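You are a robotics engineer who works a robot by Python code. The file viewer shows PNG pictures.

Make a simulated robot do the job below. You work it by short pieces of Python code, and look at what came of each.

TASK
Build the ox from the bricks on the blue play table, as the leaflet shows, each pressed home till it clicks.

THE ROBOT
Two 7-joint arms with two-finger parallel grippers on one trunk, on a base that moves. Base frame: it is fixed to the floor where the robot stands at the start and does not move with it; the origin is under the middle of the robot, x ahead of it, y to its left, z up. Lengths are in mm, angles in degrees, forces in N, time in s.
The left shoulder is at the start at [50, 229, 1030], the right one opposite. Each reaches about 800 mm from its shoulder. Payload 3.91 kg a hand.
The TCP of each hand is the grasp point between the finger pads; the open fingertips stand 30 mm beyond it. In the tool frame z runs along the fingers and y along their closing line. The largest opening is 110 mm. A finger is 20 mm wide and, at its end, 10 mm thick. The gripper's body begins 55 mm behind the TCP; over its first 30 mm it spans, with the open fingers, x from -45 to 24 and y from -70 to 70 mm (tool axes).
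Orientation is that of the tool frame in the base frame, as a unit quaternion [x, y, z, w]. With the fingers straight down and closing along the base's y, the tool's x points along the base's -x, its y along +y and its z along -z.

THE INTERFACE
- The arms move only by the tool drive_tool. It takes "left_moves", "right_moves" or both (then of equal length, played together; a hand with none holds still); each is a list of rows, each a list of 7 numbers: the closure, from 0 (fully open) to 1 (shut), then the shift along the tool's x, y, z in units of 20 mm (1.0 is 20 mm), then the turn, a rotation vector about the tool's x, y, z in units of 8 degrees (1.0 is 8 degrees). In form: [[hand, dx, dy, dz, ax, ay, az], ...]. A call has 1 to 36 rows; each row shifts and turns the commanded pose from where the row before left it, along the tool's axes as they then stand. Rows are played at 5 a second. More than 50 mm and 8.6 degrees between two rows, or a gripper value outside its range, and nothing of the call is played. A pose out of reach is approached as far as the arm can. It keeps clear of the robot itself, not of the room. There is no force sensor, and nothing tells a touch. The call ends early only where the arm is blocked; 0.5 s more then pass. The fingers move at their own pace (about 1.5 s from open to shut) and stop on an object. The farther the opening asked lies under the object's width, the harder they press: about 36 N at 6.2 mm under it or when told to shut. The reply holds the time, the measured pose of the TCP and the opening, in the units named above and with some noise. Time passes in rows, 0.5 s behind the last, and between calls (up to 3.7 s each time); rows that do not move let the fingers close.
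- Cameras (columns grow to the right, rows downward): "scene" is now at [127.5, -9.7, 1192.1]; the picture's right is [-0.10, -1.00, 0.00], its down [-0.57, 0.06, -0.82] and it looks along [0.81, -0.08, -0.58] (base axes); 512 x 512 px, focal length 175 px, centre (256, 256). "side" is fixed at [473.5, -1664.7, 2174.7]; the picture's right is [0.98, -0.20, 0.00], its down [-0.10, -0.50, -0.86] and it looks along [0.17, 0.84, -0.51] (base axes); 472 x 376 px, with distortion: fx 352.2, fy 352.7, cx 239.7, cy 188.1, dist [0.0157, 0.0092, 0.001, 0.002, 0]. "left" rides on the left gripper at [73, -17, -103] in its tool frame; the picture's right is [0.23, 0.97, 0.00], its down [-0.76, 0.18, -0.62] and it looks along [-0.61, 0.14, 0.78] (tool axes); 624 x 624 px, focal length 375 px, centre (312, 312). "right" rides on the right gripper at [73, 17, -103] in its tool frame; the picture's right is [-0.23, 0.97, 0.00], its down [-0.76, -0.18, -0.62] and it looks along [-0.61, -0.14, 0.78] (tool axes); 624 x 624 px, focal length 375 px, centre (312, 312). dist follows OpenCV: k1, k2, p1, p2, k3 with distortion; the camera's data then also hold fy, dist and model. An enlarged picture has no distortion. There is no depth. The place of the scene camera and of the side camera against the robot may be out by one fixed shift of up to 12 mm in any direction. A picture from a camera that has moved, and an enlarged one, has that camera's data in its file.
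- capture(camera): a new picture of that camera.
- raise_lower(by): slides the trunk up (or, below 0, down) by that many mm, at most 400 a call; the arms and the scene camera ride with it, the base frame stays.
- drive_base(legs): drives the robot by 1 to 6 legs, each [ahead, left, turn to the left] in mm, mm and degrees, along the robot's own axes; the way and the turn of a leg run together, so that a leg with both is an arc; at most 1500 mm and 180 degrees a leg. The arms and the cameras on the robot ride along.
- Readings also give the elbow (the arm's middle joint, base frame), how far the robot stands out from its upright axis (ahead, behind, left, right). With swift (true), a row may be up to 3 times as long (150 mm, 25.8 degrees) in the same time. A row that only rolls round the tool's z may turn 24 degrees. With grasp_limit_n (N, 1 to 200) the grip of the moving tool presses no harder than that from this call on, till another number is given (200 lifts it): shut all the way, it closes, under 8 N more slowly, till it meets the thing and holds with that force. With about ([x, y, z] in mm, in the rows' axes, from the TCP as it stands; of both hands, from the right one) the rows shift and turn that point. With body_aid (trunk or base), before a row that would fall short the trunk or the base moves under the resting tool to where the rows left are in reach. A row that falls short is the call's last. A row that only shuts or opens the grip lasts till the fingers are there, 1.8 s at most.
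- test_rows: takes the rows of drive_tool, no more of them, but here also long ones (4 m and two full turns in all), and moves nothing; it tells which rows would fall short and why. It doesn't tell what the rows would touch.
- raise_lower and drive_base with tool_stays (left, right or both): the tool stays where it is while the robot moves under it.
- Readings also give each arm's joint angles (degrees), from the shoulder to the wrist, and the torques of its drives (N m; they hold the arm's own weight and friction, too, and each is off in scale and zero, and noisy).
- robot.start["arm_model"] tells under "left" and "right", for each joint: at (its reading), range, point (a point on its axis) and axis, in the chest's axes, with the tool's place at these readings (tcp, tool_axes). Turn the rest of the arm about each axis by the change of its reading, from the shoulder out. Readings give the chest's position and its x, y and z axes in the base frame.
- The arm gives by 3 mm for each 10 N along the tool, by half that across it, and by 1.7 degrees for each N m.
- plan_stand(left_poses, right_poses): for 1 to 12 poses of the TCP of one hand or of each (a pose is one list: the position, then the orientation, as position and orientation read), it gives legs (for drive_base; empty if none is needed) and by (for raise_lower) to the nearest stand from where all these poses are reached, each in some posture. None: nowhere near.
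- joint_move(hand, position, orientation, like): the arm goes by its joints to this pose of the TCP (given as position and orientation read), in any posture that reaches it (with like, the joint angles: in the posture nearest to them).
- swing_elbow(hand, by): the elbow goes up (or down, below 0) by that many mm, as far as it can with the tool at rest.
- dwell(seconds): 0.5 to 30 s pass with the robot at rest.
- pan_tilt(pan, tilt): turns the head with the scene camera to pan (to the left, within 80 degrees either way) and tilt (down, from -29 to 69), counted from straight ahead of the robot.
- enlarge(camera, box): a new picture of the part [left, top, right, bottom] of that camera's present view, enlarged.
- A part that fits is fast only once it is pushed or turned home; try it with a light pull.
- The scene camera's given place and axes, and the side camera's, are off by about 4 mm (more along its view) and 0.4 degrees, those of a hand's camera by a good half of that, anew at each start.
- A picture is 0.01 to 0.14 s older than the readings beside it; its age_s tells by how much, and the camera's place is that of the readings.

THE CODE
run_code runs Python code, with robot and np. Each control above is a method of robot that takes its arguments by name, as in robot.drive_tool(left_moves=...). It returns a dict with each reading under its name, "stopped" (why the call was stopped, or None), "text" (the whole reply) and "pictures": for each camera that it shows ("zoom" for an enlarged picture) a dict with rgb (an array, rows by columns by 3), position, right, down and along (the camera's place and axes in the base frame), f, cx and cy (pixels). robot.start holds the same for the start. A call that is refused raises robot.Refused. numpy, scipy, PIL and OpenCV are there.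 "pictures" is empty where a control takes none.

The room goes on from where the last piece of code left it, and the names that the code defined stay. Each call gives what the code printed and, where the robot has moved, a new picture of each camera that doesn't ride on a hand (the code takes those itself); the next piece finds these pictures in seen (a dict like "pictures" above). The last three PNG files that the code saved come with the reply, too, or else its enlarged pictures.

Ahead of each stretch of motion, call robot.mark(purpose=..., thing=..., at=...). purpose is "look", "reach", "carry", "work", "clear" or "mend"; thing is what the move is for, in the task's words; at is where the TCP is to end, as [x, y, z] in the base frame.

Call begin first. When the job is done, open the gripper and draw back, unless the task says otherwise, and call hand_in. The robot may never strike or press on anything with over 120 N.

Request:
begin()

```text
The code runs in /workdir/runs/start0.
time: 0.0
left_position: [392.5, 137.3, 956.0]
left_orientation: [0.0, 1.0, 0.0, 0.0]
left_finger_gap: 110.0
left_joint angles: [85.0, 35.9, -61.5, 112.2, 96.2, -115.2, 76.7]
left_joint torques: [9.43, -0.9, 4.72, -0.57, -0.11, -0.11, 0.09]
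left_elbow: [311.4, 397.6, 1016.7]
right_position: [396.0, -128.7, 888.5]
right_orientation: [0.0, 1.0, 0.0, 0.0]
right_finger_gap: 109.9
right_joint angles: [83.0, 38.2, -72.7, 114.6, -89.6, 104.1, -104.4]
right_joint torques: [8.8, 0.62, 5.24, 0.03, -0.01, 0.14, -0.05]
right_elbow: [306.0, -405.6, 1004.1]
trunk travel left (down, up): [-250.0, 253.0]
robot x, y, heading: [-1.0, 1.2, 0.0]
stands out: [441.0, 295.0, 466.0, 471.0]
chest position: [0.3, -0.3, 1029.5]
chest axes: [[1.0, 0.0, 0.0], [0.0, 1.0, 0.0], [0.0, 0.0, 1.0]]
head pan, tilt: [-5.6, 35.2]
at 0 s; pictures: scene, side
```

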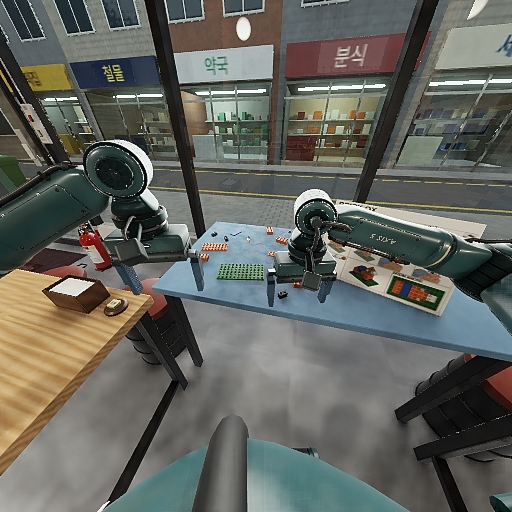

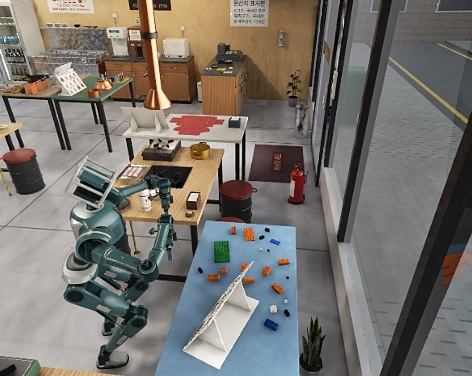

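```python
from PIL import Image
import json
print(robot.start.keys())
print({k:v for k,v in robot.start.items() if k not in('pictures','text')})
def save(p,name):
    Image.fromarray(p['rgb']).save(name)
r=robot.enlarge(camera='scene',box=[320,190,490,360]); z=r['pictures']['zoom']; save(z,'a.png'); print({k:v for k,v in z.items() if k!='rgb'}, z['rgb'].shape)
r=robot.enlarge(camera='scene',box=[180,190,330,340]); save(r['pictures']['zoom'],'b.png')
r=robot.enlarge(camera='side',box=[170,210,320,360]); save(r['pictures']['zoom'],'c.png')
```

```text
dict_keys(['stopped', 'text', 'time', 'left_position', 'left_orientation', 'left_finger_gap', 'left_joint angles', 'left_joint torques', 'left_elbow', 'right_position', 'right_orientation', 'right_finger_gap', 'right_joint angles', 'right_joint torques', 'right_elbow', 'trunk travel left (down, up)', 'robot x, y, heading', 'stands out', 'chest position', 'chest axes', 'head pan, tilt', 'pictures', 'arm_model'])
{'stopped': None, 'time': 0.0, 'left_position': [392.5, 137.3, 956.0], 'left_orientation': [0.0, 1.0, 0.0, 0.0], 'left_finger_gap': 110.0, 'left_joint angles': [85.0, 35.9, -61.5, 112.2, 96.2, -115.2, 76.7], 'left_joint torques': [9.43, -0.9, 4.72, -0.57, -0.11, -0.11, 0.09], 'left_elbow': [311.4, 397.6, 1016.7], 'right_position': [396.0, -128.7, 888.5], 'right_orientation': [0.0, 1.0, 0.0, 0.0], 'right_finger_gap': 109.9, 'right_joint angles': [83.0, 38.2, -72.7, 114.6, -89.6, 104.1, -104.4], 'right_joint torques': [8.8, 0.62, 5.24, 0.03, -0.01, 0.14, -0.05], 'right_elbow': [306.0, -405.6, 1004.1], 'trunk travel left (down, up)': [-250.0, 253.0], 'robot x, y, heading': [-1.0, 1.2, 0.0], 'stands out': [441.0, 295.0, 466.0, 471.0], 'chest position': [0.3, -0.3, 1029.5], 'chest axes': [[1.0, 0.0, 0.0], [0.0, 1.0, 0.0],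 [0.0, 0.0, 1.0]], 'head pan, tilt': [-5.6, 35.2], 'arm_model': {'left': {'at': [85.02, 35.94, -61.51, 112.21, 96.21, -115.17, 76.67], 'range': [[-66.0, 170.0], [-23.0, 147.0], [-147.0, 147.0], [2.0, 144.0], [-164.0, 164.0], [-115.0, 115.0], [-172.0, 172.0]], 'point': [[50.0, 164.6, 0.0], [50.0, 229.0, 0.0], [125.0, 283.6, -6.5], [311.1, 396.7, -13.2], [350.4, 317.7, 29.6], [393.1, 138.0, 116.3], [393.0, 138.0, 61.3]], 'axis': [[0.0, -1.0, 0.0], [0.0868, 0.0, 0.9962], [-0.8066, -0.5869, 0.0703], [0.2026, -0.3862, -0.8999], [-0.2093, 0.8806, -0.4251], [-0.9729, -0.231, 0.0003], [0.0004, -0.0001, 1.0]], 'slides': [False, False, False, False, False, False, False], 'tcp': [393.0, 138.0, -73.7], 'tool_axes': [[-1.0, -0.0006, 0.0004], [-0.0006, 1.0, 0.0001], [-0.0004, 0.0001, -1.0]]}, 'right': {'at': [83.04, 38.24, -72.71, 114.58, -89.6, 104.08, -104.41], 'range': [[-66.0, 170.0], [-23.0, 147.0], [-147.0, 147.0], [2.0, 144.0], [-164.0, 164.0], [-115.0, 115.0], [-172.0, 172.0]], 'point': [[50.0, -164.6, 0.0], [50.0, -229.0, 0.0], [122.5, -286.6, -8.8], [304.1, -405.9, -25.0], [346.7, -320.7, -1.6], [396.1, -129.1, 47.9], [396.1, -129.1, -7.1]], 'axis': [[0.0, -1.0, 0.0], [-0.1211, 0.0, -0.9926], [0.7796, -0.619, -0.0951], [-0.067, -0.2335, 0.9701], [0.242, 0.9394, 0.2428], [-0.9684, 0.2494, 0.0003], [-0.0004, -0.0003, -1.0]], 'slides': [False, False, False, False, False, False, False], 'tcp': [396.0, -129.2, -142.1], 'tool_axes': [[-1.0, 0.0006, 0.0004], [0.0006, 1.0, -0.0003], [-0.0004, -0.0003, -1.0]]}}}
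{'position': array([ 127.5,   -9.7, 1192.1]), 'right': array([-0.0976, -0.9952,  0.    ]), 'down': array([-0.5742,  0.0563, -0.8167]), 'along': array([ 0.8128, -0.0797, -0.577 ]), 'f': 528.3, 'cx': -192.8, 'cy': 198.8, 'age_s': 0.092} (512, 512, 3)
at 0 s; pictures: a.png, b.png, c.png
```

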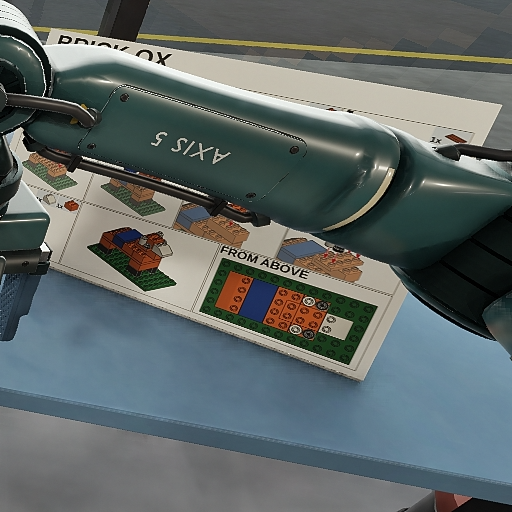

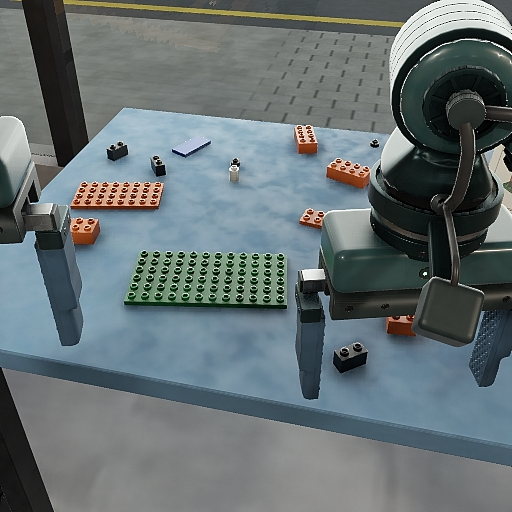

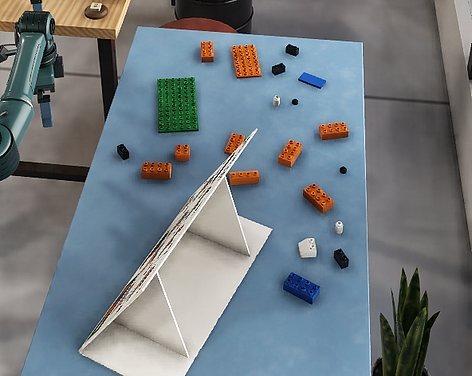

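```python
r=robot.capture(camera='left'); p=r['pictures']['left']; save(p,'a.png'); print({k:v for k,v in p.items() if k!='rgb'})
r=robot.capture(camera='right'); p=r['pictures']['right']; save(p,'b.png'); print({k:v for k,v in p.items() if k!='rgb'})
print(r['text'])
```

```text
{'position': array([ 320. ,  120.8, 1059.8]), 'right': array([-0.2288,  0.9735,  0.0021]), 'down': array([0.7618, 0.1776, 0.6229]), 'along': array([ 0.606 ,  0.1441, -0.7823]), 'f': 375.0, 'cx': 312.0, 'cy': 312.0, 'age_s': 0.096}
{'position': array([ 323.8, -112.3,  989.5]), 'right': array([ 2.270e-01,  9.739e-01, -5.000e-04]), 'down': array([ 0.7619, -0.1772,  0.623 ]), 'along': array([ 0.6066, -0.1417, -0.7823]), 'f': 375.0, 'cx': 312.0, 'cy': 312.0, 'age_s': 0.073}
taken
at 0 s; pictures: a.png, b.png
```

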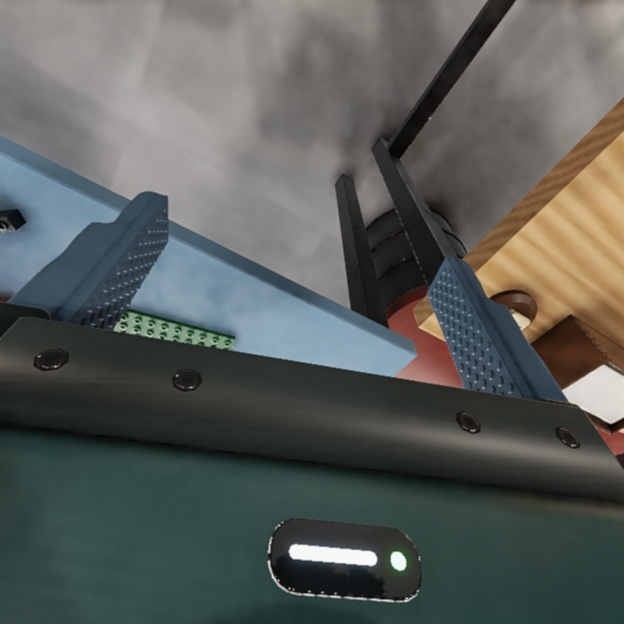

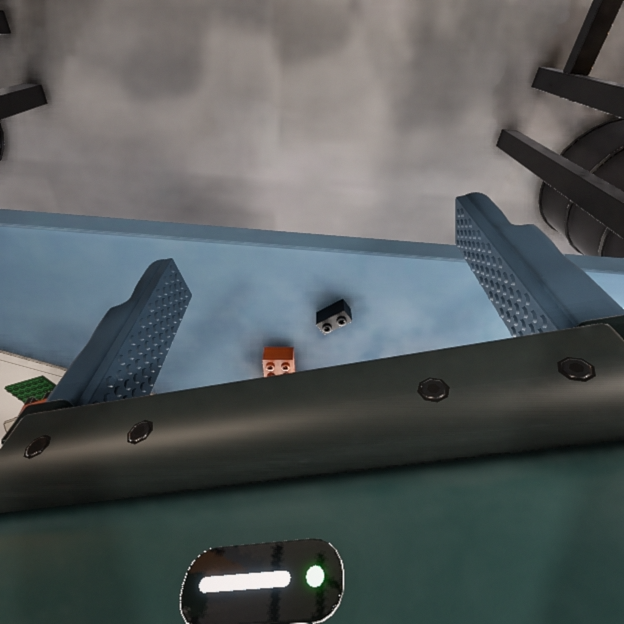

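```python
import cv2, pickle
from scipy.spatial.transform import Rotation as Rot
def zoom(cam,box,name=None):
    r=robot.enlarge(camera=cam,box=[int(b) for b in box]); z=r['pictures']['zoom']
    if name: save(z,name)
    return z
def ray(p,u,v):
    x=(u-p['cx'])/p['f']; y=(v-p['cy'])/p.get('fy',p['f'])
    if 'dist' in p and p['dist'] is not None:
        K=np.eye(3); q=cv2.undistortPoints(np.array([[[x,y]]],float),K,np.array(p['dist'],float))[0,0]; x,y=q
    d=np.array(p['right'])*x+np.array(p['down'])*y+np.array(p['along'])
    return np.array(p['position'],float), d/np.linalg.norm(d)
def onz(p,u,v,z):
    o,d=ray(p,u,v); return o+d*(z-o[2])/d[2]
def proj(p,X):
    X=np.asarray(X,float)-np.array(p['position'])
    M=np.array([p['right'],p['down'],p['along']],float)
    c=X@np.linalg.inv(M)
    return np.stack([c[...,0]/c[...,2]*p['f']+p['cx'], c[...,1]/c[...,2]*p.get('fy',p['f'])+p['cy']],-1)
def tri(obs):
    A=np.zeros((3,3));b=np.zeros(3);rs=[]
    for p,u,v in obs:
        o,d=ray(p,u,v);P=np.eye(3)-np.outer(d,d);A+=P;b+=P@o;rs.append((o,P))
    X=np.linalg.solve(A,b)
    return X,[round(float(np.linalg.norm(P@(X-o))),2) for o,P in rs]
S1=zoom('side',[195,215,300,320],'a.png')
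S2=zoom('side',[240,265,305,335],'b.png')
C1=zoom('scene',[195,215,295,315],'c.png')
print({k:v for k,v in S1.items() if k!='rgb'},S1['rgb'].shape,S2['rgb'].shape)
```

```text
{'position': array([  473.5, -1664.7,  2174.7]), 'right': array([ 0.9808, -0.195 ,  0.    ]), 'down': array([-0.1   , -0.5031, -0.8584]), 'along': array([ 0.1674,  0.8419, -0.513 ]), 'f': 1268.1, 'cx': 208.0, 'cy': -96.5, 'age_s': 0.084} (376, 472, 3) (376, 472, 3)
at 0 s; pictures: a.png, b.png, c.png
```

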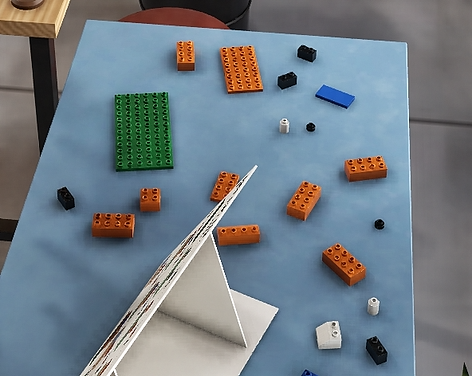

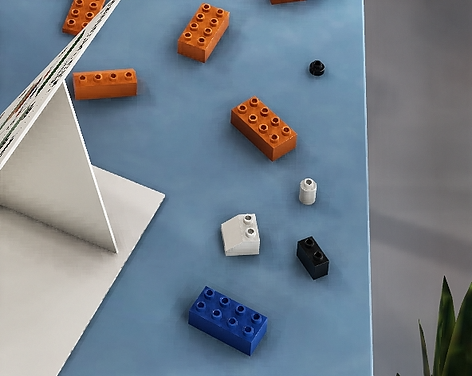

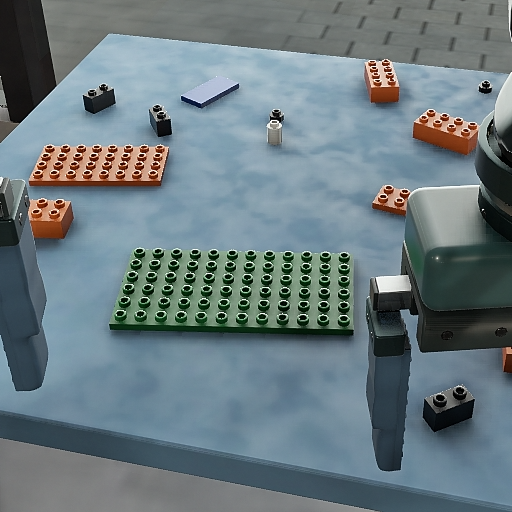

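```python
pairs={'nl':((110,323),(115,94)),'fl':((133,250),(168,93)),'fr':((352,254),(174,166)),'nr':((353,327),(116,168)),
'tab_fl':((109,34),(406,42)),'whitecyl':((274,122),(284,120)),'blk':((448,398),(65,192)),'eye':((485,82),(379,220))}
for k,(a,b) in pairs.items():
    X,e=tri([(C1,*a),(S1,*b)]);print(k,X.round(1),e)
```

```text
nl [654.   95.8 724.8] [1.93, 1.93]
fl [748.   84.4 721.8] [1.43, 1.43]
fr [ 726.1 -101.7  720.2] [1.36, 1.36]
nr [631.2 -90.1 723.3] [0.52, 0.52]
tab_fl [1214.6  146.6  717.2] [3.91, 3.91]
whitecyl [927.1 -47.6 739.1] [2.26, 2.26]
blk [ 542.1 -142.7  735.5] [0.77, 0.77]
eye [1019.1 -292.2  725.3] [2.36, 2.36]
at 0 s; pictures: none, as the robot has not moved
```

```python
SC=robot.start['pictures']['scene']; SD=robot.start['pictures']['side']
print({k:v for k,v in SD.items() if k!='rgb'})
S3=zoom('side',[140,236,315,376],'a.png')
C2=zoom('scene',[300,180,512,392],'b.png')
C3=zoom('scene',[0,180,260,440],'c.png')
for uv in [(152,289),(216,222),(300,320),(400,340),(510,360)]:
    print(uv,onz(SC,*uv,716).round())
for uv in [(206,222),(296,227),(299,375),(157,370)]:
    print('side',uv,onz(SD,*uv,716).round())
```

```text
{'position': array([  473.5, -1664.7,  2174.7]), 'right': array([ 0.9808, -0.195 ,  0.    ]), 'down': array([-0.1   , -0.5031, -0.8584]), 'along': array([ 0.1674,  0.8419, -0.513 ]), 'f': 352.2, 'cx': 239.7, 'cy': 188.1, 'fy': 352.7, 'dist': array([0.0157, 0.0092, 0.001 , 0.002 , 0.    ]), 'model': 'radial', 'age_s': 0.084}
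(152, 289) [624. 330. 716.]
(216, 222) [1204.  145.  716.]
(300, 320) [ 442. -178.  716.]
(400, 340) [ 353. -437.  716.]
(510, 360) [ 276. -677.  716.]
side (206, 222) [630. 325. 716.]
side (296, 227) [1225.  149.  716.]
side (299, 375) [ 894. -840.  716.]
side (157, 370) [ 300. -701.  716.]
at 0 s; pictures: a.png, b.png, c.png
```

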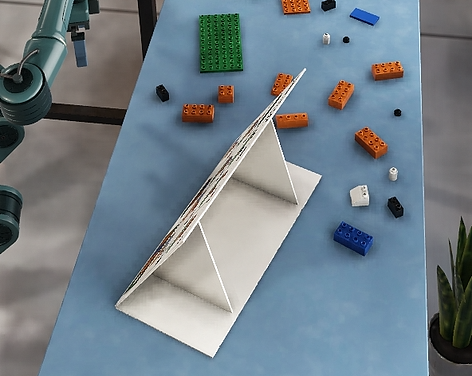

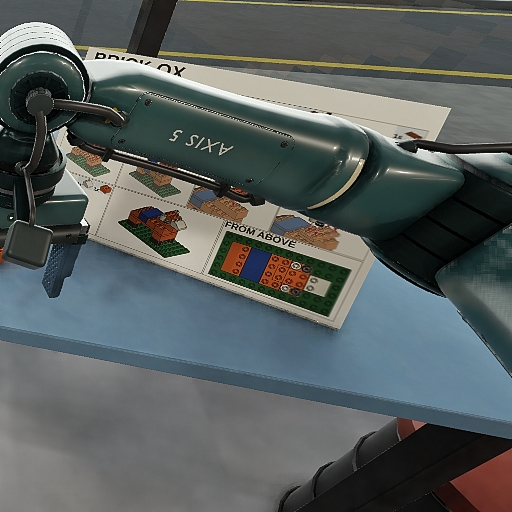

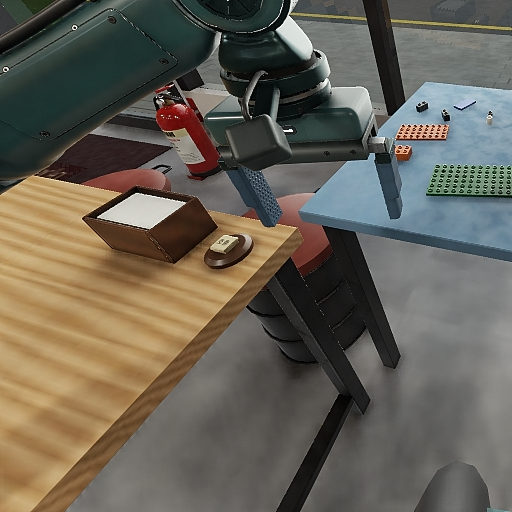

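```python
TL,e=tri([(C2,89,47),(S3,305,68)]);print('TL',TL.round(),e)
BR,e=tri([(C2,339,329),(S3,116,305)]);print('BR',BR.round(),e)
TR=onz(C2,450,107,TL[2]);print('TR',TR.round(),proj(S3,TR))
BL=BR+TL-TR; print('BL',BL.round(),proj(S3,BL),proj(C2,BL))
for uv in [(322,175),(213,358)]: print(onz(S3,*uv,718).round())
# wooden table corner
print(tri([(C3,298,229),(S1,55,20)]))
parts={'o2x3?':(185,50,735),'oplate4x8':(241,67,722),'blk_a':(308,51,735),'blk_b':(287,78,735),'tile':(335,95,722),'wcyl_a':(284,122,735),'eye_a':(310,125,722),'o2x4_a':(365,165,735),'o2x4_b':(305,195,735),'oplate':(225,185,722),'o1x4':(238,231,735),'o2x2':(150,195,735),'o2x4_c':(113,221,735),'blk_c':(65,194,735),'eye_b':(379,222,722),'o2x4_d':(343,259,735),'wcyl_b':(373,301,735),'slope':(330,330,735),'blk_d':(376,346,735)}
for k,(u,v,z) in parts.items(): print(k,onz(S1,u,v,z).round())
print('blue',onz(S2,229,311,735).round())
```

```text
TL [ 792. -396.  975.] [1.91, 1.91]
BR [ 414. -625.  715.] [1.34, 1.34]
TR [ 526. -716.  975.] [179.85444533 237.70825511]
BL [ 680. -305.  715.] [238.1424745  142.39906273] [ 29.81000406 215.01401298]
[ 826. -422.  718.]
[ 563. -752.  718.]
(array([567.07489104, 305.15604642, 744.6221669 ]), [6.11, 6.11])
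o2x3? [798. 187. 735.]
oplate4x8 [893. 133. 722.]
blk_a [1021.  139.  735.]
blk_b [963.  70. 735.]
tile [1040.   23.  722.]
wcyl_a [929. -45. 735.]
eye_a [975. -47. 722.]
o2x4_a [1033. -175.  735.]
o2x4_b [ 918. -223.  735.]
oplate [ 800. -162.  722.]
o1x4 [ 796. -279.  735.]
o2x2 [ 675. -175.  735.]
o2x4_c [ 610. -220.  735.]
blk_c [ 542. -146.  735.]
eye_b [1021. -290.  722.]
o2x4_d [ 939. -365.  735.]
wcyl_b [ 959. -452.  735.]
slope [ 883. -490.  735.]
blk_d [ 939. -530.  735.]
blue [ 845. -579.  735.]
at 0 s; pictures: none, as the robot has not moved
```

```python
for uv in [(298,229),(30,510),(0,180)]: print(onz(C3,*uv,745).round())
r=robot.test_rows(right_moves=[[0,0,0,10,0,0,0]]); print(r)
down=[0,1,0,0]
for nm,P in [('plate',[690,0,770]),('eye_b',[1021,-290,750]),('blk_d',[939,-530,750]),('o2x4a',[1033,-175,750]),('tile',[1040,23,750])]:
    r=robot.plan_stand(right_poses=[P+down]); print(nm,r['text'])
```

```text
[560. 299. 745.]
[236. 411. 745.]
[751. 940. 745.]
{'stopped': None, 'text': 'every row is in reach', 'every row is in reach': '', 'pictures': {}}
plate legs: [[225.0, 0.0, 0.0]]
by: 0.0
eye_b legs: [[300.0, -75.0, 0.0], [0.0, 0.0, 60.0]]
by: -200.0
blk_d legs: [[225.0, -300.0, 0.0], [0.0, 0.0, 60.0]]
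by: -200.0
o2x4a legs: [[300.0, 0.0, 0.0], [0.0, 0.0, 60.0]]
by: -100.0
tile legs: [[300.0, 75.0, 0.0], [0.0, 0.0, 60.0]]
by: -100.0
at 0 s; pictures: scene, side
```

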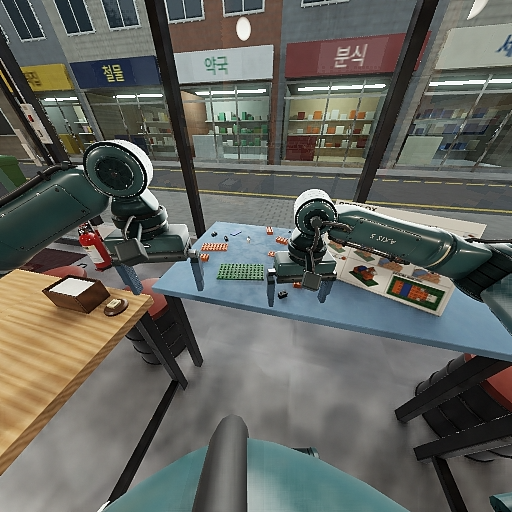

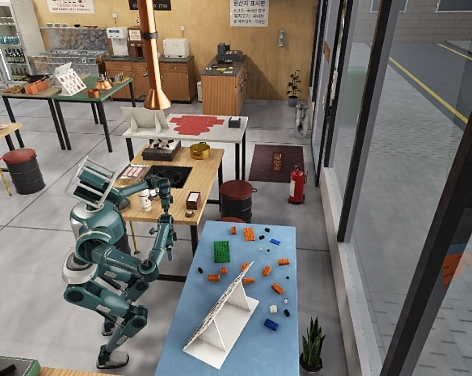

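```python
AM=robot.start['arm_model']
def fk(side,q):
    m=AM[side]; R=np.eye(3); t=np.zeros(3); pts=[]; axs=[]
    for i in range(7):
        p=np.array(m['point'][i]); a=np.array(m['axis'][i]); a=a/np.linalg.norm(a)
        pts.append(R@p+t); axs.append(R@a)
        Ri=Rot.from_rotvec(a*np.radians(q[i]-m['at'][i])).as_matrix()
        t=R@(p-Ri@p)+t; R=R@Ri
    T=np.array(m['tool_axes']).T
    return R@np.array(m['tcp'])+t, R@T, np.array(pts), np.array(axs)
def ik(side,P,Rt,q0,iters=60,margin=1):
    q=np.array(q0,float); rg=np.array(AM[side]['range'])
    for it in range(iters):
        p,R,pts,axs=fk(side,q)
        e=np.r_[(P-p),200*Rot.from_matrix(Rt@R.T).as_rotvec()]
        if np.linalg.norm(e)<0.2: break
        J=np.array([np.r_[np.cross(a,p-c),200*a] for a,c in zip(axs,pts)]).T
        n=np.linalg.norm(e)
        if n>40: e=e*40/n
        w=np.ones(7)
        for _ in range(3):
            Jw=J*w
            dq=w*(Jw.T@np.linalg.solve(Jw@Jw.T+100*np.eye(6),e))
            qn=q+np.degrees(dq); bad=((qn<rg[:,0]+margin)&(dq<0))|((qn>rg[:,1]-margin)&(dq>0))
            if not bad.any(): break
            w[bad]=0
        q=np.clip(qn,rg[:,0]+margin,rg[:,1]-margin)
    p,R,pts,axs=fk(side,q)
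    return q,np.linalg.norm(P-p),np.degrees(np.linalg.norm(Rot.from_matrix(Rt@R.T).as_rotvec()))
p,R,pts,axs=fk('right',AM['right']['at']); print(pts, np.linalg.norm(pts[3]-pts[1]),np.linalg.norm(pts[5]-pts[3]),np.linalg.norm(p-pts[5]))
RD=Rot.from_quat([0,1,0,0]).as_matrix()
def segdist(a,b,c,d):
    # distance between segments (vectorised sampling)
    s=np.linspace(0,1,12)[:,None]; X=c+(d-c)*s
    ab=b-a; t=np.clip((X-a)@ab/(ab@ab),0,1); return np.min(np.linalg.norm(a+t[:,None]*ab-X,axis=1))
grid=[BL+(BR-BL)*a+(TL-BL)*b for a in np.linspace(.03,.97,9) for b in np.linspace(.05,.85,6)]
ch=np.array([0,0,1029.5])
def hidden(q,cam=np.array([127.5,-9.7,1192.1])):
    p,R,pts,axs=fk('right',q); pts=pts+ch;p=p+ch
    caps=[(pts[1],pts[3],62),(pts[3],pts[5],52),(pts[5],p-R[:,2]*70,50),(p-R[:,2]*85+R[:,1]*45,p-R[:,2]*85-R[:,1]*45,42),(p+R[:,1]*60-R[:,2]*50,p+R[:,1]*60+R[:,2]*25,12),(p-R[:,1]*60-R[:,2]*50,p-R[:,1]*60+R[:,2]*25,12)]
    return np.array([any(segdist(cam,g,c,d)<r for c,d,r in caps) for g in grid]).reshape(9,6)
q0=AM['right']['at']; print(hidden(q0).T[::-1].astype(int))
res=[]
for dx in (-150,-75,0,75):
  for dy in (-300,-200,-100,0,60):
    for dz in (-250,-200,-150,-100,0,100,200,300):
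        q,e,a=ik('right',np.array([396+dx,-129+dy,-142+dz]),RD,q0)
        if e<2: res.append((hidden(q).sum(),round(np.linalg.norm([dx,dy,dz])),dx,dy,dz,(fk('right',q)[2][3]+ch).round()))
res.sort(key=lambda x:x[0]*20+x[1])
for x in res[:15]:print(x)
```

```text
[[  50.  -164.6    0. ]
 [  50.  -229.     0. ]
 [ 122.5 -286.6   -8.8]
 [ 304.1 -405.9  -25. ]
 [ 346.7 -320.7   -1.6]
 [ 396.1 -129.1   47.9]
 [ 396.1 -129.1   -7.1]] 310.62102311337526 300.6603565487143 190.00005263157166
[[1 1 1 1 1 1 1 1 1]
 [1 1 1 1 1 1 1 1 1]
 [1 1 1 1 1 1 1 1 1]
 [1 1 1 1 1 1 1 1 1]
 [1 1 1 0 0 0 0 0 0]
 [1 1 1 0 0 0 0 0 0]]
(np.int64(0), 214, 75, 0, 200, array([ 307., -350., 1156.]))
(np.int64(1), 209, 0, 60, 200, array([ 314., -332., 1157.]))
(np.int64(1), 212, -150, 0, -150, array([ 261., -429.,  920.]))
(np.int64(0), 236, 75, -100, 200, array([ 262., -412., 1164.]))
(np.int64(2), 200, 0, 0, 200, array([ 288., -383., 1158.]))
(np.int64(0), 250, -150, 0, -200, array([ 248., -429.,  898.]))
(np.int64(2), 214, -75, 0, -200, array([ 262., -422.,  910.]))
(np.int64(0), 261, -75, 0, -250, array([ 255., -416.,  890.]))
(np.int64(0), 269, -150, -100, -200, array([ 159., -508.,  948.]))
(np.int64(2), 236, -75, -100, -200, array([ 191., -492.,  943.]))
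(np.int64(0), 280, -75, -100, -250, array([ 193., -484.,  924.]))
(np.int64(3), 224, 0, -100, 200, array([ 227., -448., 1160.]))
(np.int64(0), 292, -150, 0, -250, array([ 237., -425.,  878.]))
(np.int64(0), 293, 75, -200, 200, array([ 228., -453., 1151.]))
(np.int64(2), 257, -150, 60, -200, array([ 287., -367.,  884.]))
at 0 s; pictures: none, as the robot has not moved
```

```python
ST=dict(robot.start)
def upd(r):
    for k,v in r.items():
        if k not in('pictures','text','stopped'): ST[k]=v
    return r
def pose(side): return np.array(ST[side+'_position'],float), Rot.from_quat(ST[side+'_orientation']).as_matrix()
def rows_from(P0,R0,poses,cl):
    rows=[];P,R=P0,R0
    for (Pn,Rn),c in zip(poses,cl):
        d=R.T@(Pn-P)/20; a=np.degrees(Rot.from_matrix(R.T@Rn).as_rotvec())/8
        rows.append([float(c),*map(float,d),*map(float,a)]); P,R=Pn,Rn
    return rows
def line(P0,R0,P1,R1,n):
    rv=Rot.from_matrix(R0.T@R1).as_rotvec(); out=[]
    for i in range(1,n+1):
        t=i/n; s=0.5*t+0.5*(3*t*t-2*t**3)
        out.append((P0+(P1-P0)*s,R0@Rot.from_rotvec(rv*s).as_matrix()))
    return out
P0,R0=pose('right')
P1=np.array([456,-129,1108.])
rows=rows_from(P0,R0,line(P0,R0,P1,R0,8),[0]*8)
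print(robot.test_rows(right_moves=rows)['text'])
robot.mark(purpose='look',thing='leaflet',at=list(P1))
r=upd(robot.drive_tool(right_moves=rows)); print(r['text'], r['pictures'].keys())
L=zoom('scene',[315,175,495,355],'a.png')
```

```text
every row is in reach
time: 2.2
left_position: [392.5, 137.4, 956.0]
left_orientation: [0.0, 1.0, 0.0, 0.0]
left_finger_gap: 110.0
left_joint angles: [85.3, 36.1, -62.0, 112.2, 96.4, -114.8, 76.6]
left_joint torques: [9.38, -0.83, 4.82, -0.61, -0.14, -0.13, 0.09]
left_elbow: [311.5, 399.2, 1017.2]
right_position: [455.1, -129.5, 1107.1]
right_orientation: [0.0, 1.0, 0.0, 0.0]
right_finger_gap: 109.9
right_joint angles: [127.1, 26.9, -95.9, 78.9, -59.1, 106.9, -125.0]
right_joint torques: [8.86, -0.65, 5.11, -2.77, -0.17, 0.02, 0.08]
right_elbow: [281.0, -352.5, 1199.2]
right joints allow a turn about the tool's z of: [320.0, -50.0]
trunk travel left (down, up): [-250.0, 253.0]
robot x, y, heading: [-1.0, 1.2, 0.0]
stands out: [504.0, 295.0, 466.0, 417.0]
chest position: [0.3, -0.2, 1029.9]
chest axes: [[1.0, 0.0, 0.0], [0.0, 1.0, -0.0001], [0.0, 0.0001, 1.0]]
head pan, tilt: [-5.6, 35.2] dict_keys([])
at 2 s; pictures: scene, side, a.png
```

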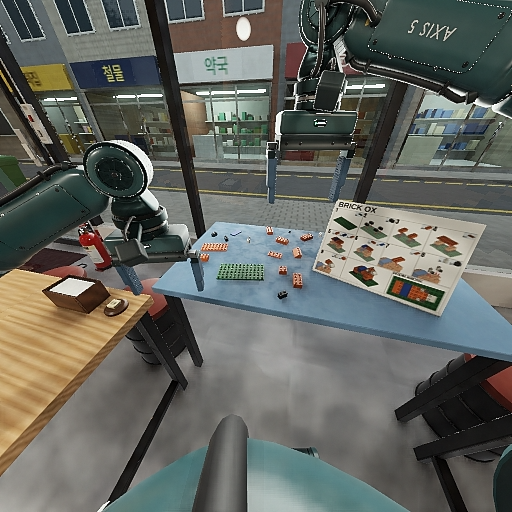

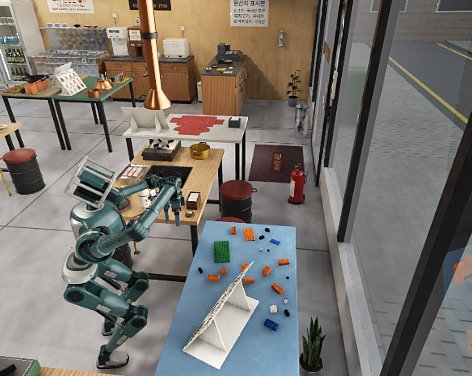

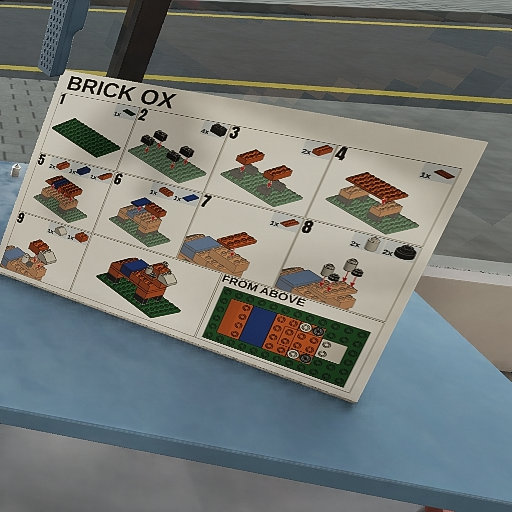

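```python
L=zoom('scene',[305,175,495,365])
tl=onz(L,*proj(L,TL),975); 
# tiles
tiles=[]
for (x,y) in [(308,195),(308,225),(350,200),(350,235),(385,205),(385,240),(405,210),(400,240)]:
    zs=[zoom('scene',[x,y,x+85,y+85]) for _ in range(4)]
    z=dict(zs[0]); z['rgb']=np.mean([q['rgb'] for q in zs],0); tiles.append(z)
W,H=2500,1740
U,V=np.meshgrid(np.linspace(-.02,1.02,W),np.linspace(-.02,1.03,H))
X=TL+U[...,None]*(TR-TL)+V[...,None]*(BL-TL)
acc=np.zeros((H,W,3));wt=np.zeros((H,W))
for z in tiles:
    uv=proj(z,X).astype(np.float32)
    im=cv2.remap(z['rgb'].astype(np.float32),uv[...,0]-.5,uv[...,1]-.5,cv2.INTER_CUBIC)
    w=np.clip(np.minimum(np.minimum(uv[...,0],511-uv[...,0]),np.minimum(uv[...,1],511-uv[...,1])),0,40)
    acc+=im*w[...,None];wt+=w
LF=np.clip(acc/np.maximum(wt,1e-6)[...,None]*1.3,0,255).astype(np.uint8)
Image.fromarray(LF).resize((1500,1044),Image.LANCZOS).save('leaf.png')
```

```text
at 2 s; pictures: leaf.png
```

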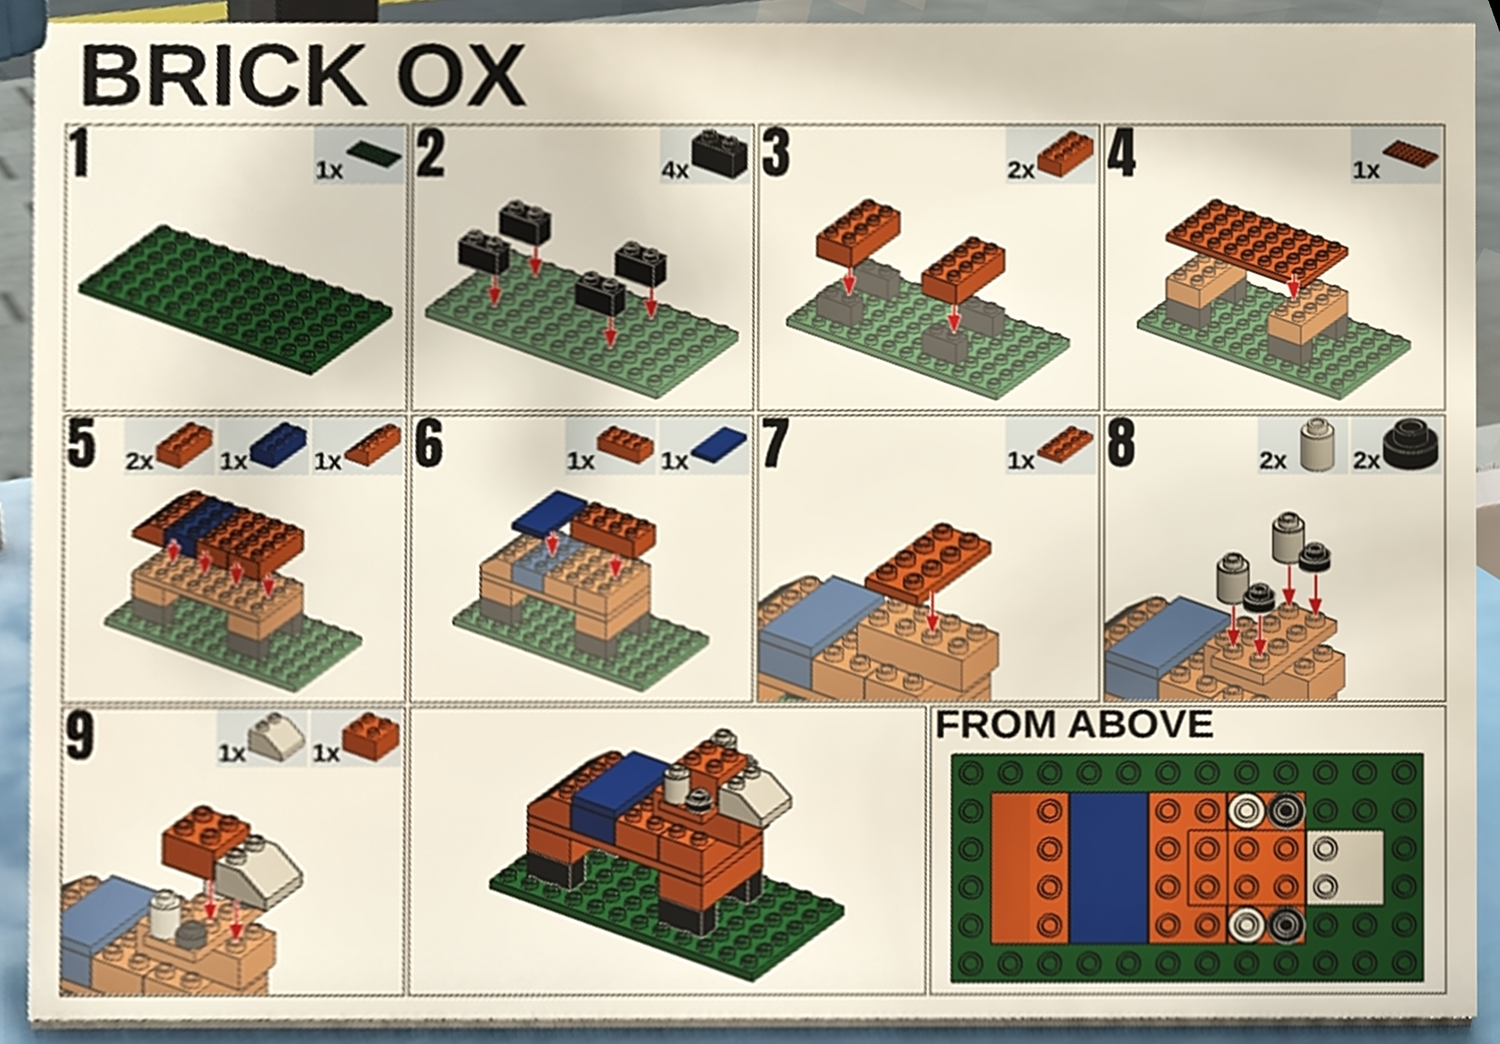

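```python
s=2500/1500
def crop(b,name,k=1.5):
    im=Image.fromarray(LF).crop([int(x*s) for x in b]); im.resize((int(im.width*k),int(im.height*k)),Image.LANCZOS).save(name)
crop((410,125,1445,410),'a.png',1.0)
crop((60,415,755,700),'b.png',1.4)
crop((60,705,930,995),'c.png',1.2)
```

```text
at 2 s; pictures: a.png, b.png, c.png
```

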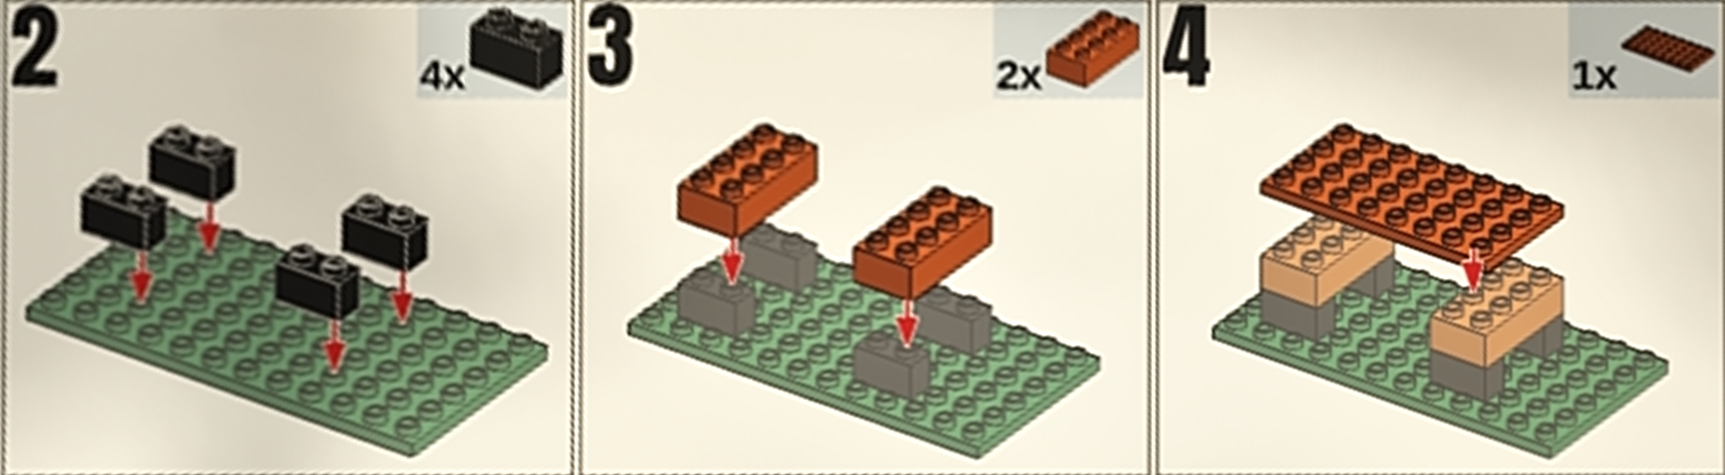

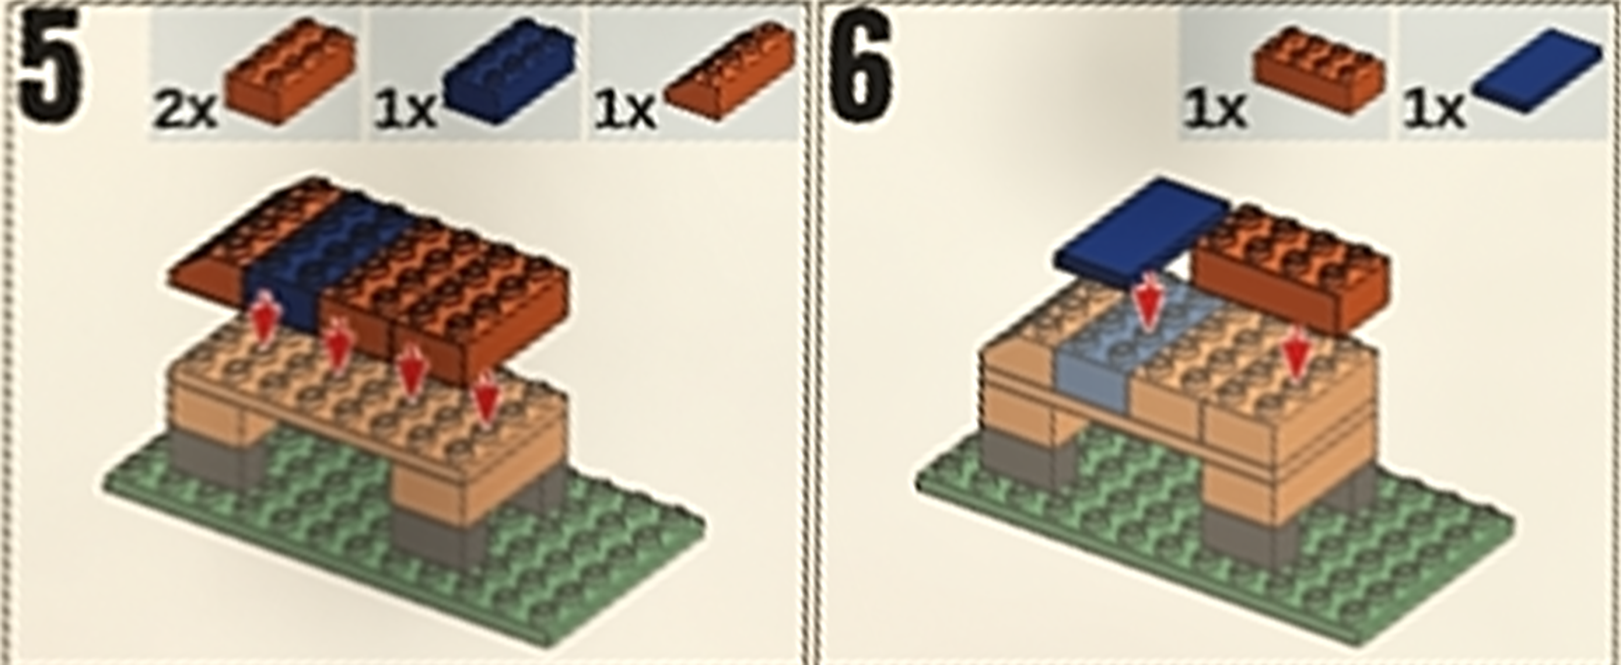

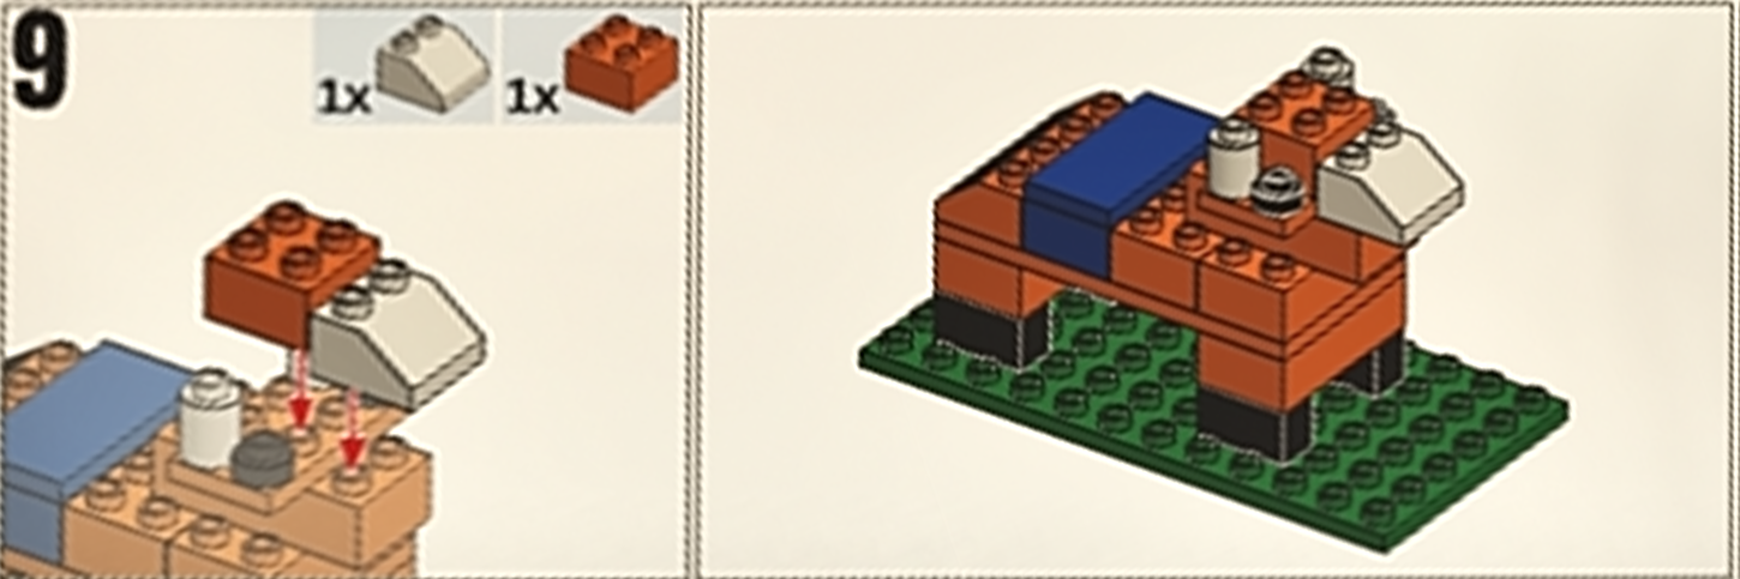

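```python
import time
S4=zoom('side',[20,150,240,376],'a.png')
S5=zoom('side',[110,130,260,260],'b.png')
for nm,P in [('a',[1100,-100,750]),('b',[1100,-300,750]),('c',[1000,-600,750]),('d',[1120,100,750]),('e',[1060,-450,750])]:
    for s in('right','left'):
        r=robot.plan_stand(**{s+'_poses':[P+down]}); print(nm,s,r['text'].replace('\n',' '))
r=robot.plan_stand(right_poses=[[690,0,770]+down,[939,-530,750]+down,[1021,139,750]+down,[1021,-290,750]+down,[845,-579,750]+down]); print(r['text'])
for i in range(3):
    p=robot.capture(camera='right')['pictures']['right']; print(p['position'],p['along'])
```

```text
a right legs: [[300.0, 0.0, 0.0], [0.0, 0.0, 60.0]] by: -100.0
a left legs: [[300.0, 0.0, 0.0], [0.0, 0.0, -90.0]] by: -100.0
b right legs: None by: None
b left legs: None by: None
c right legs: None by: None
c left legs: None by: None
d right legs: None by: None
d left legs: None by: None
e right legs: None by: None
e left legs: None by: None
legs: None
by: None
[ 384.6 -111.2 1209.5] [ 0.6064 -0.1425 -0.7823]
[ 384.6 -111.2 1209.5] [ 0.6064 -0.1425 -0.7823]
[ 384.6 -111.2 1209.5] [ 0.6064 -0.1425 -0.7823]
at 2 s; pictures: scene, side, a.png, b.png
```

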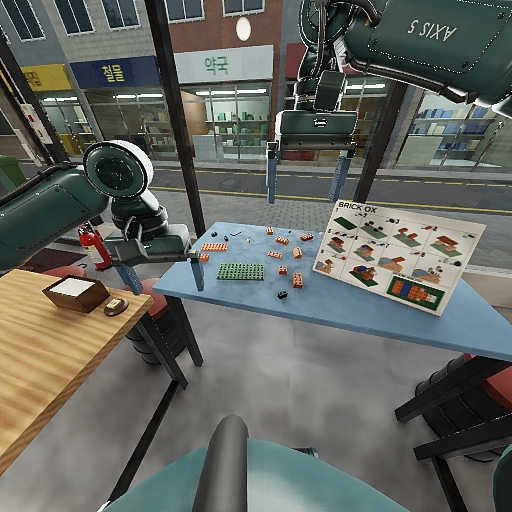

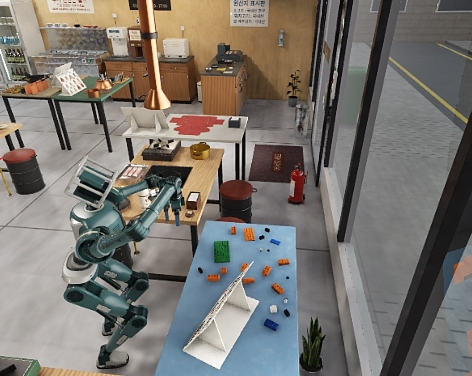

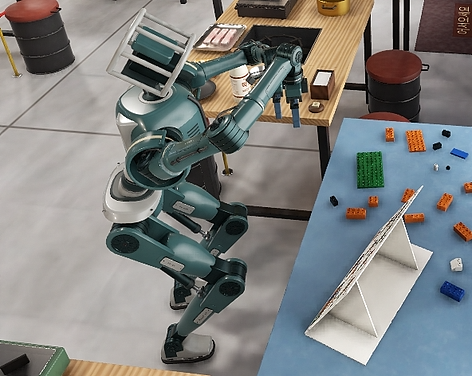

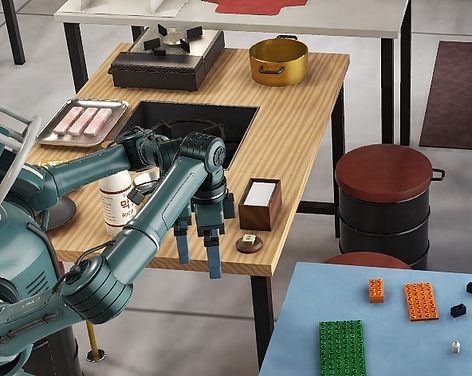

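```python
def ony(p,u,v,y):
    o,d=ray(p,u,v); return o+d*(y-o[1])/d[1]
S6=zoom('side',[50,240,170,376],'a.png')
print('foot',onz(S4,190,365,0).round(),onz(S4,215,350,0).round(),onz(S4,162,358,0).round(),onz(S4,172,305,0).round())
for y in(-150,-200,-250):
    print(y,'knee',ony(S4,232,288,y).round(),'hip',ony(S4,123,243,y).round(),'ankle',ony(S4,172,347,y).round())
th=np.radians(-18.4); eu=np.array([np.cos(th),np.sin(th)]); ev=np.array([-np.sin(th),np.cos(th)])
def uv(P): return np.array([np.dot(P[:2],eu),np.dot(P[:2],ev)])
def xy(u,v): return u*eu+v*ev
t0=time.time()
for u in (950,1000,1050,1090,1120):
    for v in (-300,-100,100,300,450):
        P=[*xy(u,v),750]
        r=robot.plan_stand(right_poses=[[float(x) for x in P]+down]); lg=r.get('legs')
        if lg is None: print(u,v,None); continue
        print(u,v,lg,r['by'],uv(np.array(lg[0][:2])).round() if len(lg) else '')
print(time.time()-t0)
```

```text
foot [ -58. -167.    0.] [  32. -121.    0.] [-169. -116.    0.] [-162.  128.    0.]
-150 knee [ 152. -150.  376.] hip [-153. -150.  674.] ankle [-108. -150.  103.]
-200 knee [ 163. -200.  435.] hip [-133. -200.  724.] ankle [ -88. -200.  171.]
-250 knee [ 174. -250.  495.] hip [-112. -250.  773.] ankle [ -69. -250.  240.]
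950 -300 [[300.0, -150.0, 0.0]] -100.0 [332. -48.]
950 -100 [[300.0, -75.0, 0.0], [0.0, 0.0, 15.0]] -100.0 [308.  24.]
950 100 [[300.0, 0.0, 0.0], [0.0, 0.0, 30.0]] -100.0 [285.  95.]
950 300 [[300.0, 75.0, 0.0], [0.0, 0.0, 60.0]] 0.0 [261. 166.]
950 450 [[300.0, 75.0, 0.0], [0.0, 0.0, 60.0]] -100.0 [261. 166.]
1000 -300 [[225.0, -225.0, 0.0], [0.0, 0.0, 30.0]] -100.0 [ 285. -142.]
1000 -100 [[225.0, -225.0, 0.0], [0.0, 0.0, 60.0]] -100.0 [ 285. -142.]
1000 100 [[300.0, 0.0, 0.0], [0.0, 0.0, 60.0]] -100.0 [285.  95.]
1000 300 [[300.0, 0.0, 0.0], [0.0, 0.0, 60.0]] -100.0 [285.  95.]
1000 450 [[300.0, 75.0, 0.0], [0.0, 0.0, 60.0]] -100.0 [261. 166.]
1050 -300 [[225.0, -300.0, 0.0], [0.0, 0.0, 60.0]] -200.0 [ 308. -214.]
1050 -100 [[225.0, -225.0, 0.0], [0.0, 0.0, 60.0]] -100.0 [ 285. -142.]
1050 100 [[300.0, -75.0, 0.0], [0.0, 0.0, 60.0]] -200.0 [308.  24.]
1050 300 [[300.0, 0.0, 0.0], [0.0, 0.0, 60.0]] -100.0 [285.  95.]
1050 450 None
1090 -300 [[225.0, -300.0, 0.0], [0.0, 0.0, 60.0]] -200.0 [ 308. -214.]
1090 -100 [[225.0, -225.0, 0.0], [0.0, 0.0, 60.0]] -100.0 [ 285. -142.]
1090 100 [[300.0, -75.0, 0.0], [0.0, 0.0, 60.0]] -200.0 [308.  24.]
1090 300 None
1090 450 None
1120 -300 None
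1120 -100 None
1120 100 None
1120 300 None
1120 450 None
16.41530966758728
at 2 s; pictures: scene, side, a.png
```

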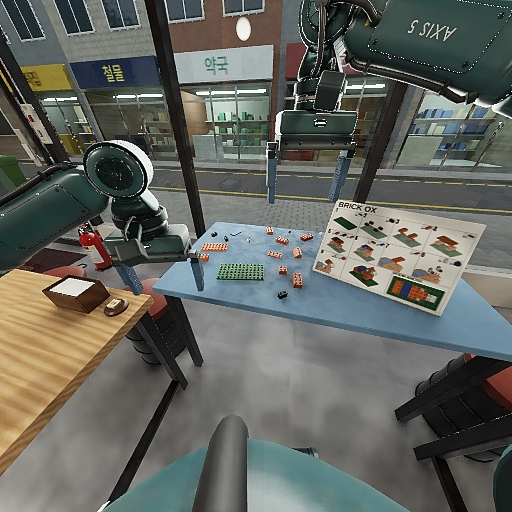

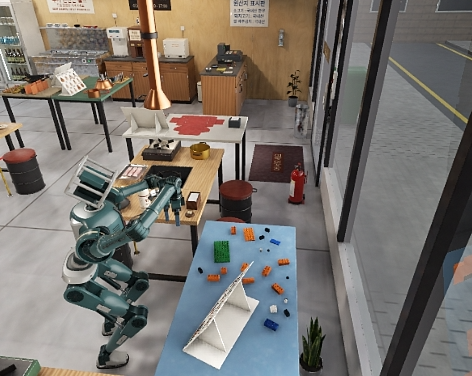

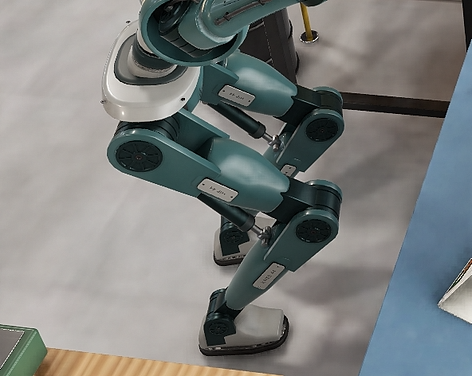

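```python
for u in (900,930,960,990,1020,1050):
    for v0 in (0,120):
        PL=[*map(float,xy(u,v0+229)),750]; PR=[*map(float,xy(u,v0-229)),750]
        r=robot.plan_stand(left_poses=[PL+down],right_poses=[PR+down]); lg=r.get('legs')
        if lg is None: print(u,v0,None); continue
        print(u,v0,lg,r['by'],uv(np.array(lg[0][:2])).round() if len(lg) else '')
```

```text
900 0 [[300.0, -225.0, 0.0], [0.0, 0.0, -15.0]] -100.0 [ 356. -119.]
900 120 [[375.0, 0.0, 0.0], [0.0, 0.0, -15.0]] -100.0 [356. 118.]
930 0 [[300.0, -225.0, 0.0], [0.0, 0.0, -15.0]] -100.0 [ 356. -119.]
930 120 [[375.0, 0.0, 0.0], [0.0, 0.0, -15.0]] -100.0 [356. 118.]
960 0 [[300.0, -225.0, 0.0], [0.0, 0.0, -15.0]] -100.0 [ 356. -119.]
960 120 [[375.0, 0.0, 0.0], [0.0, 0.0, -15.0]] -100.0 [356. 118.]
990 0 None
990 120 None
1020 0 None
1020 120 None
1050 0 None
1050 120 None
at 2 s; pictures: scene, side
```

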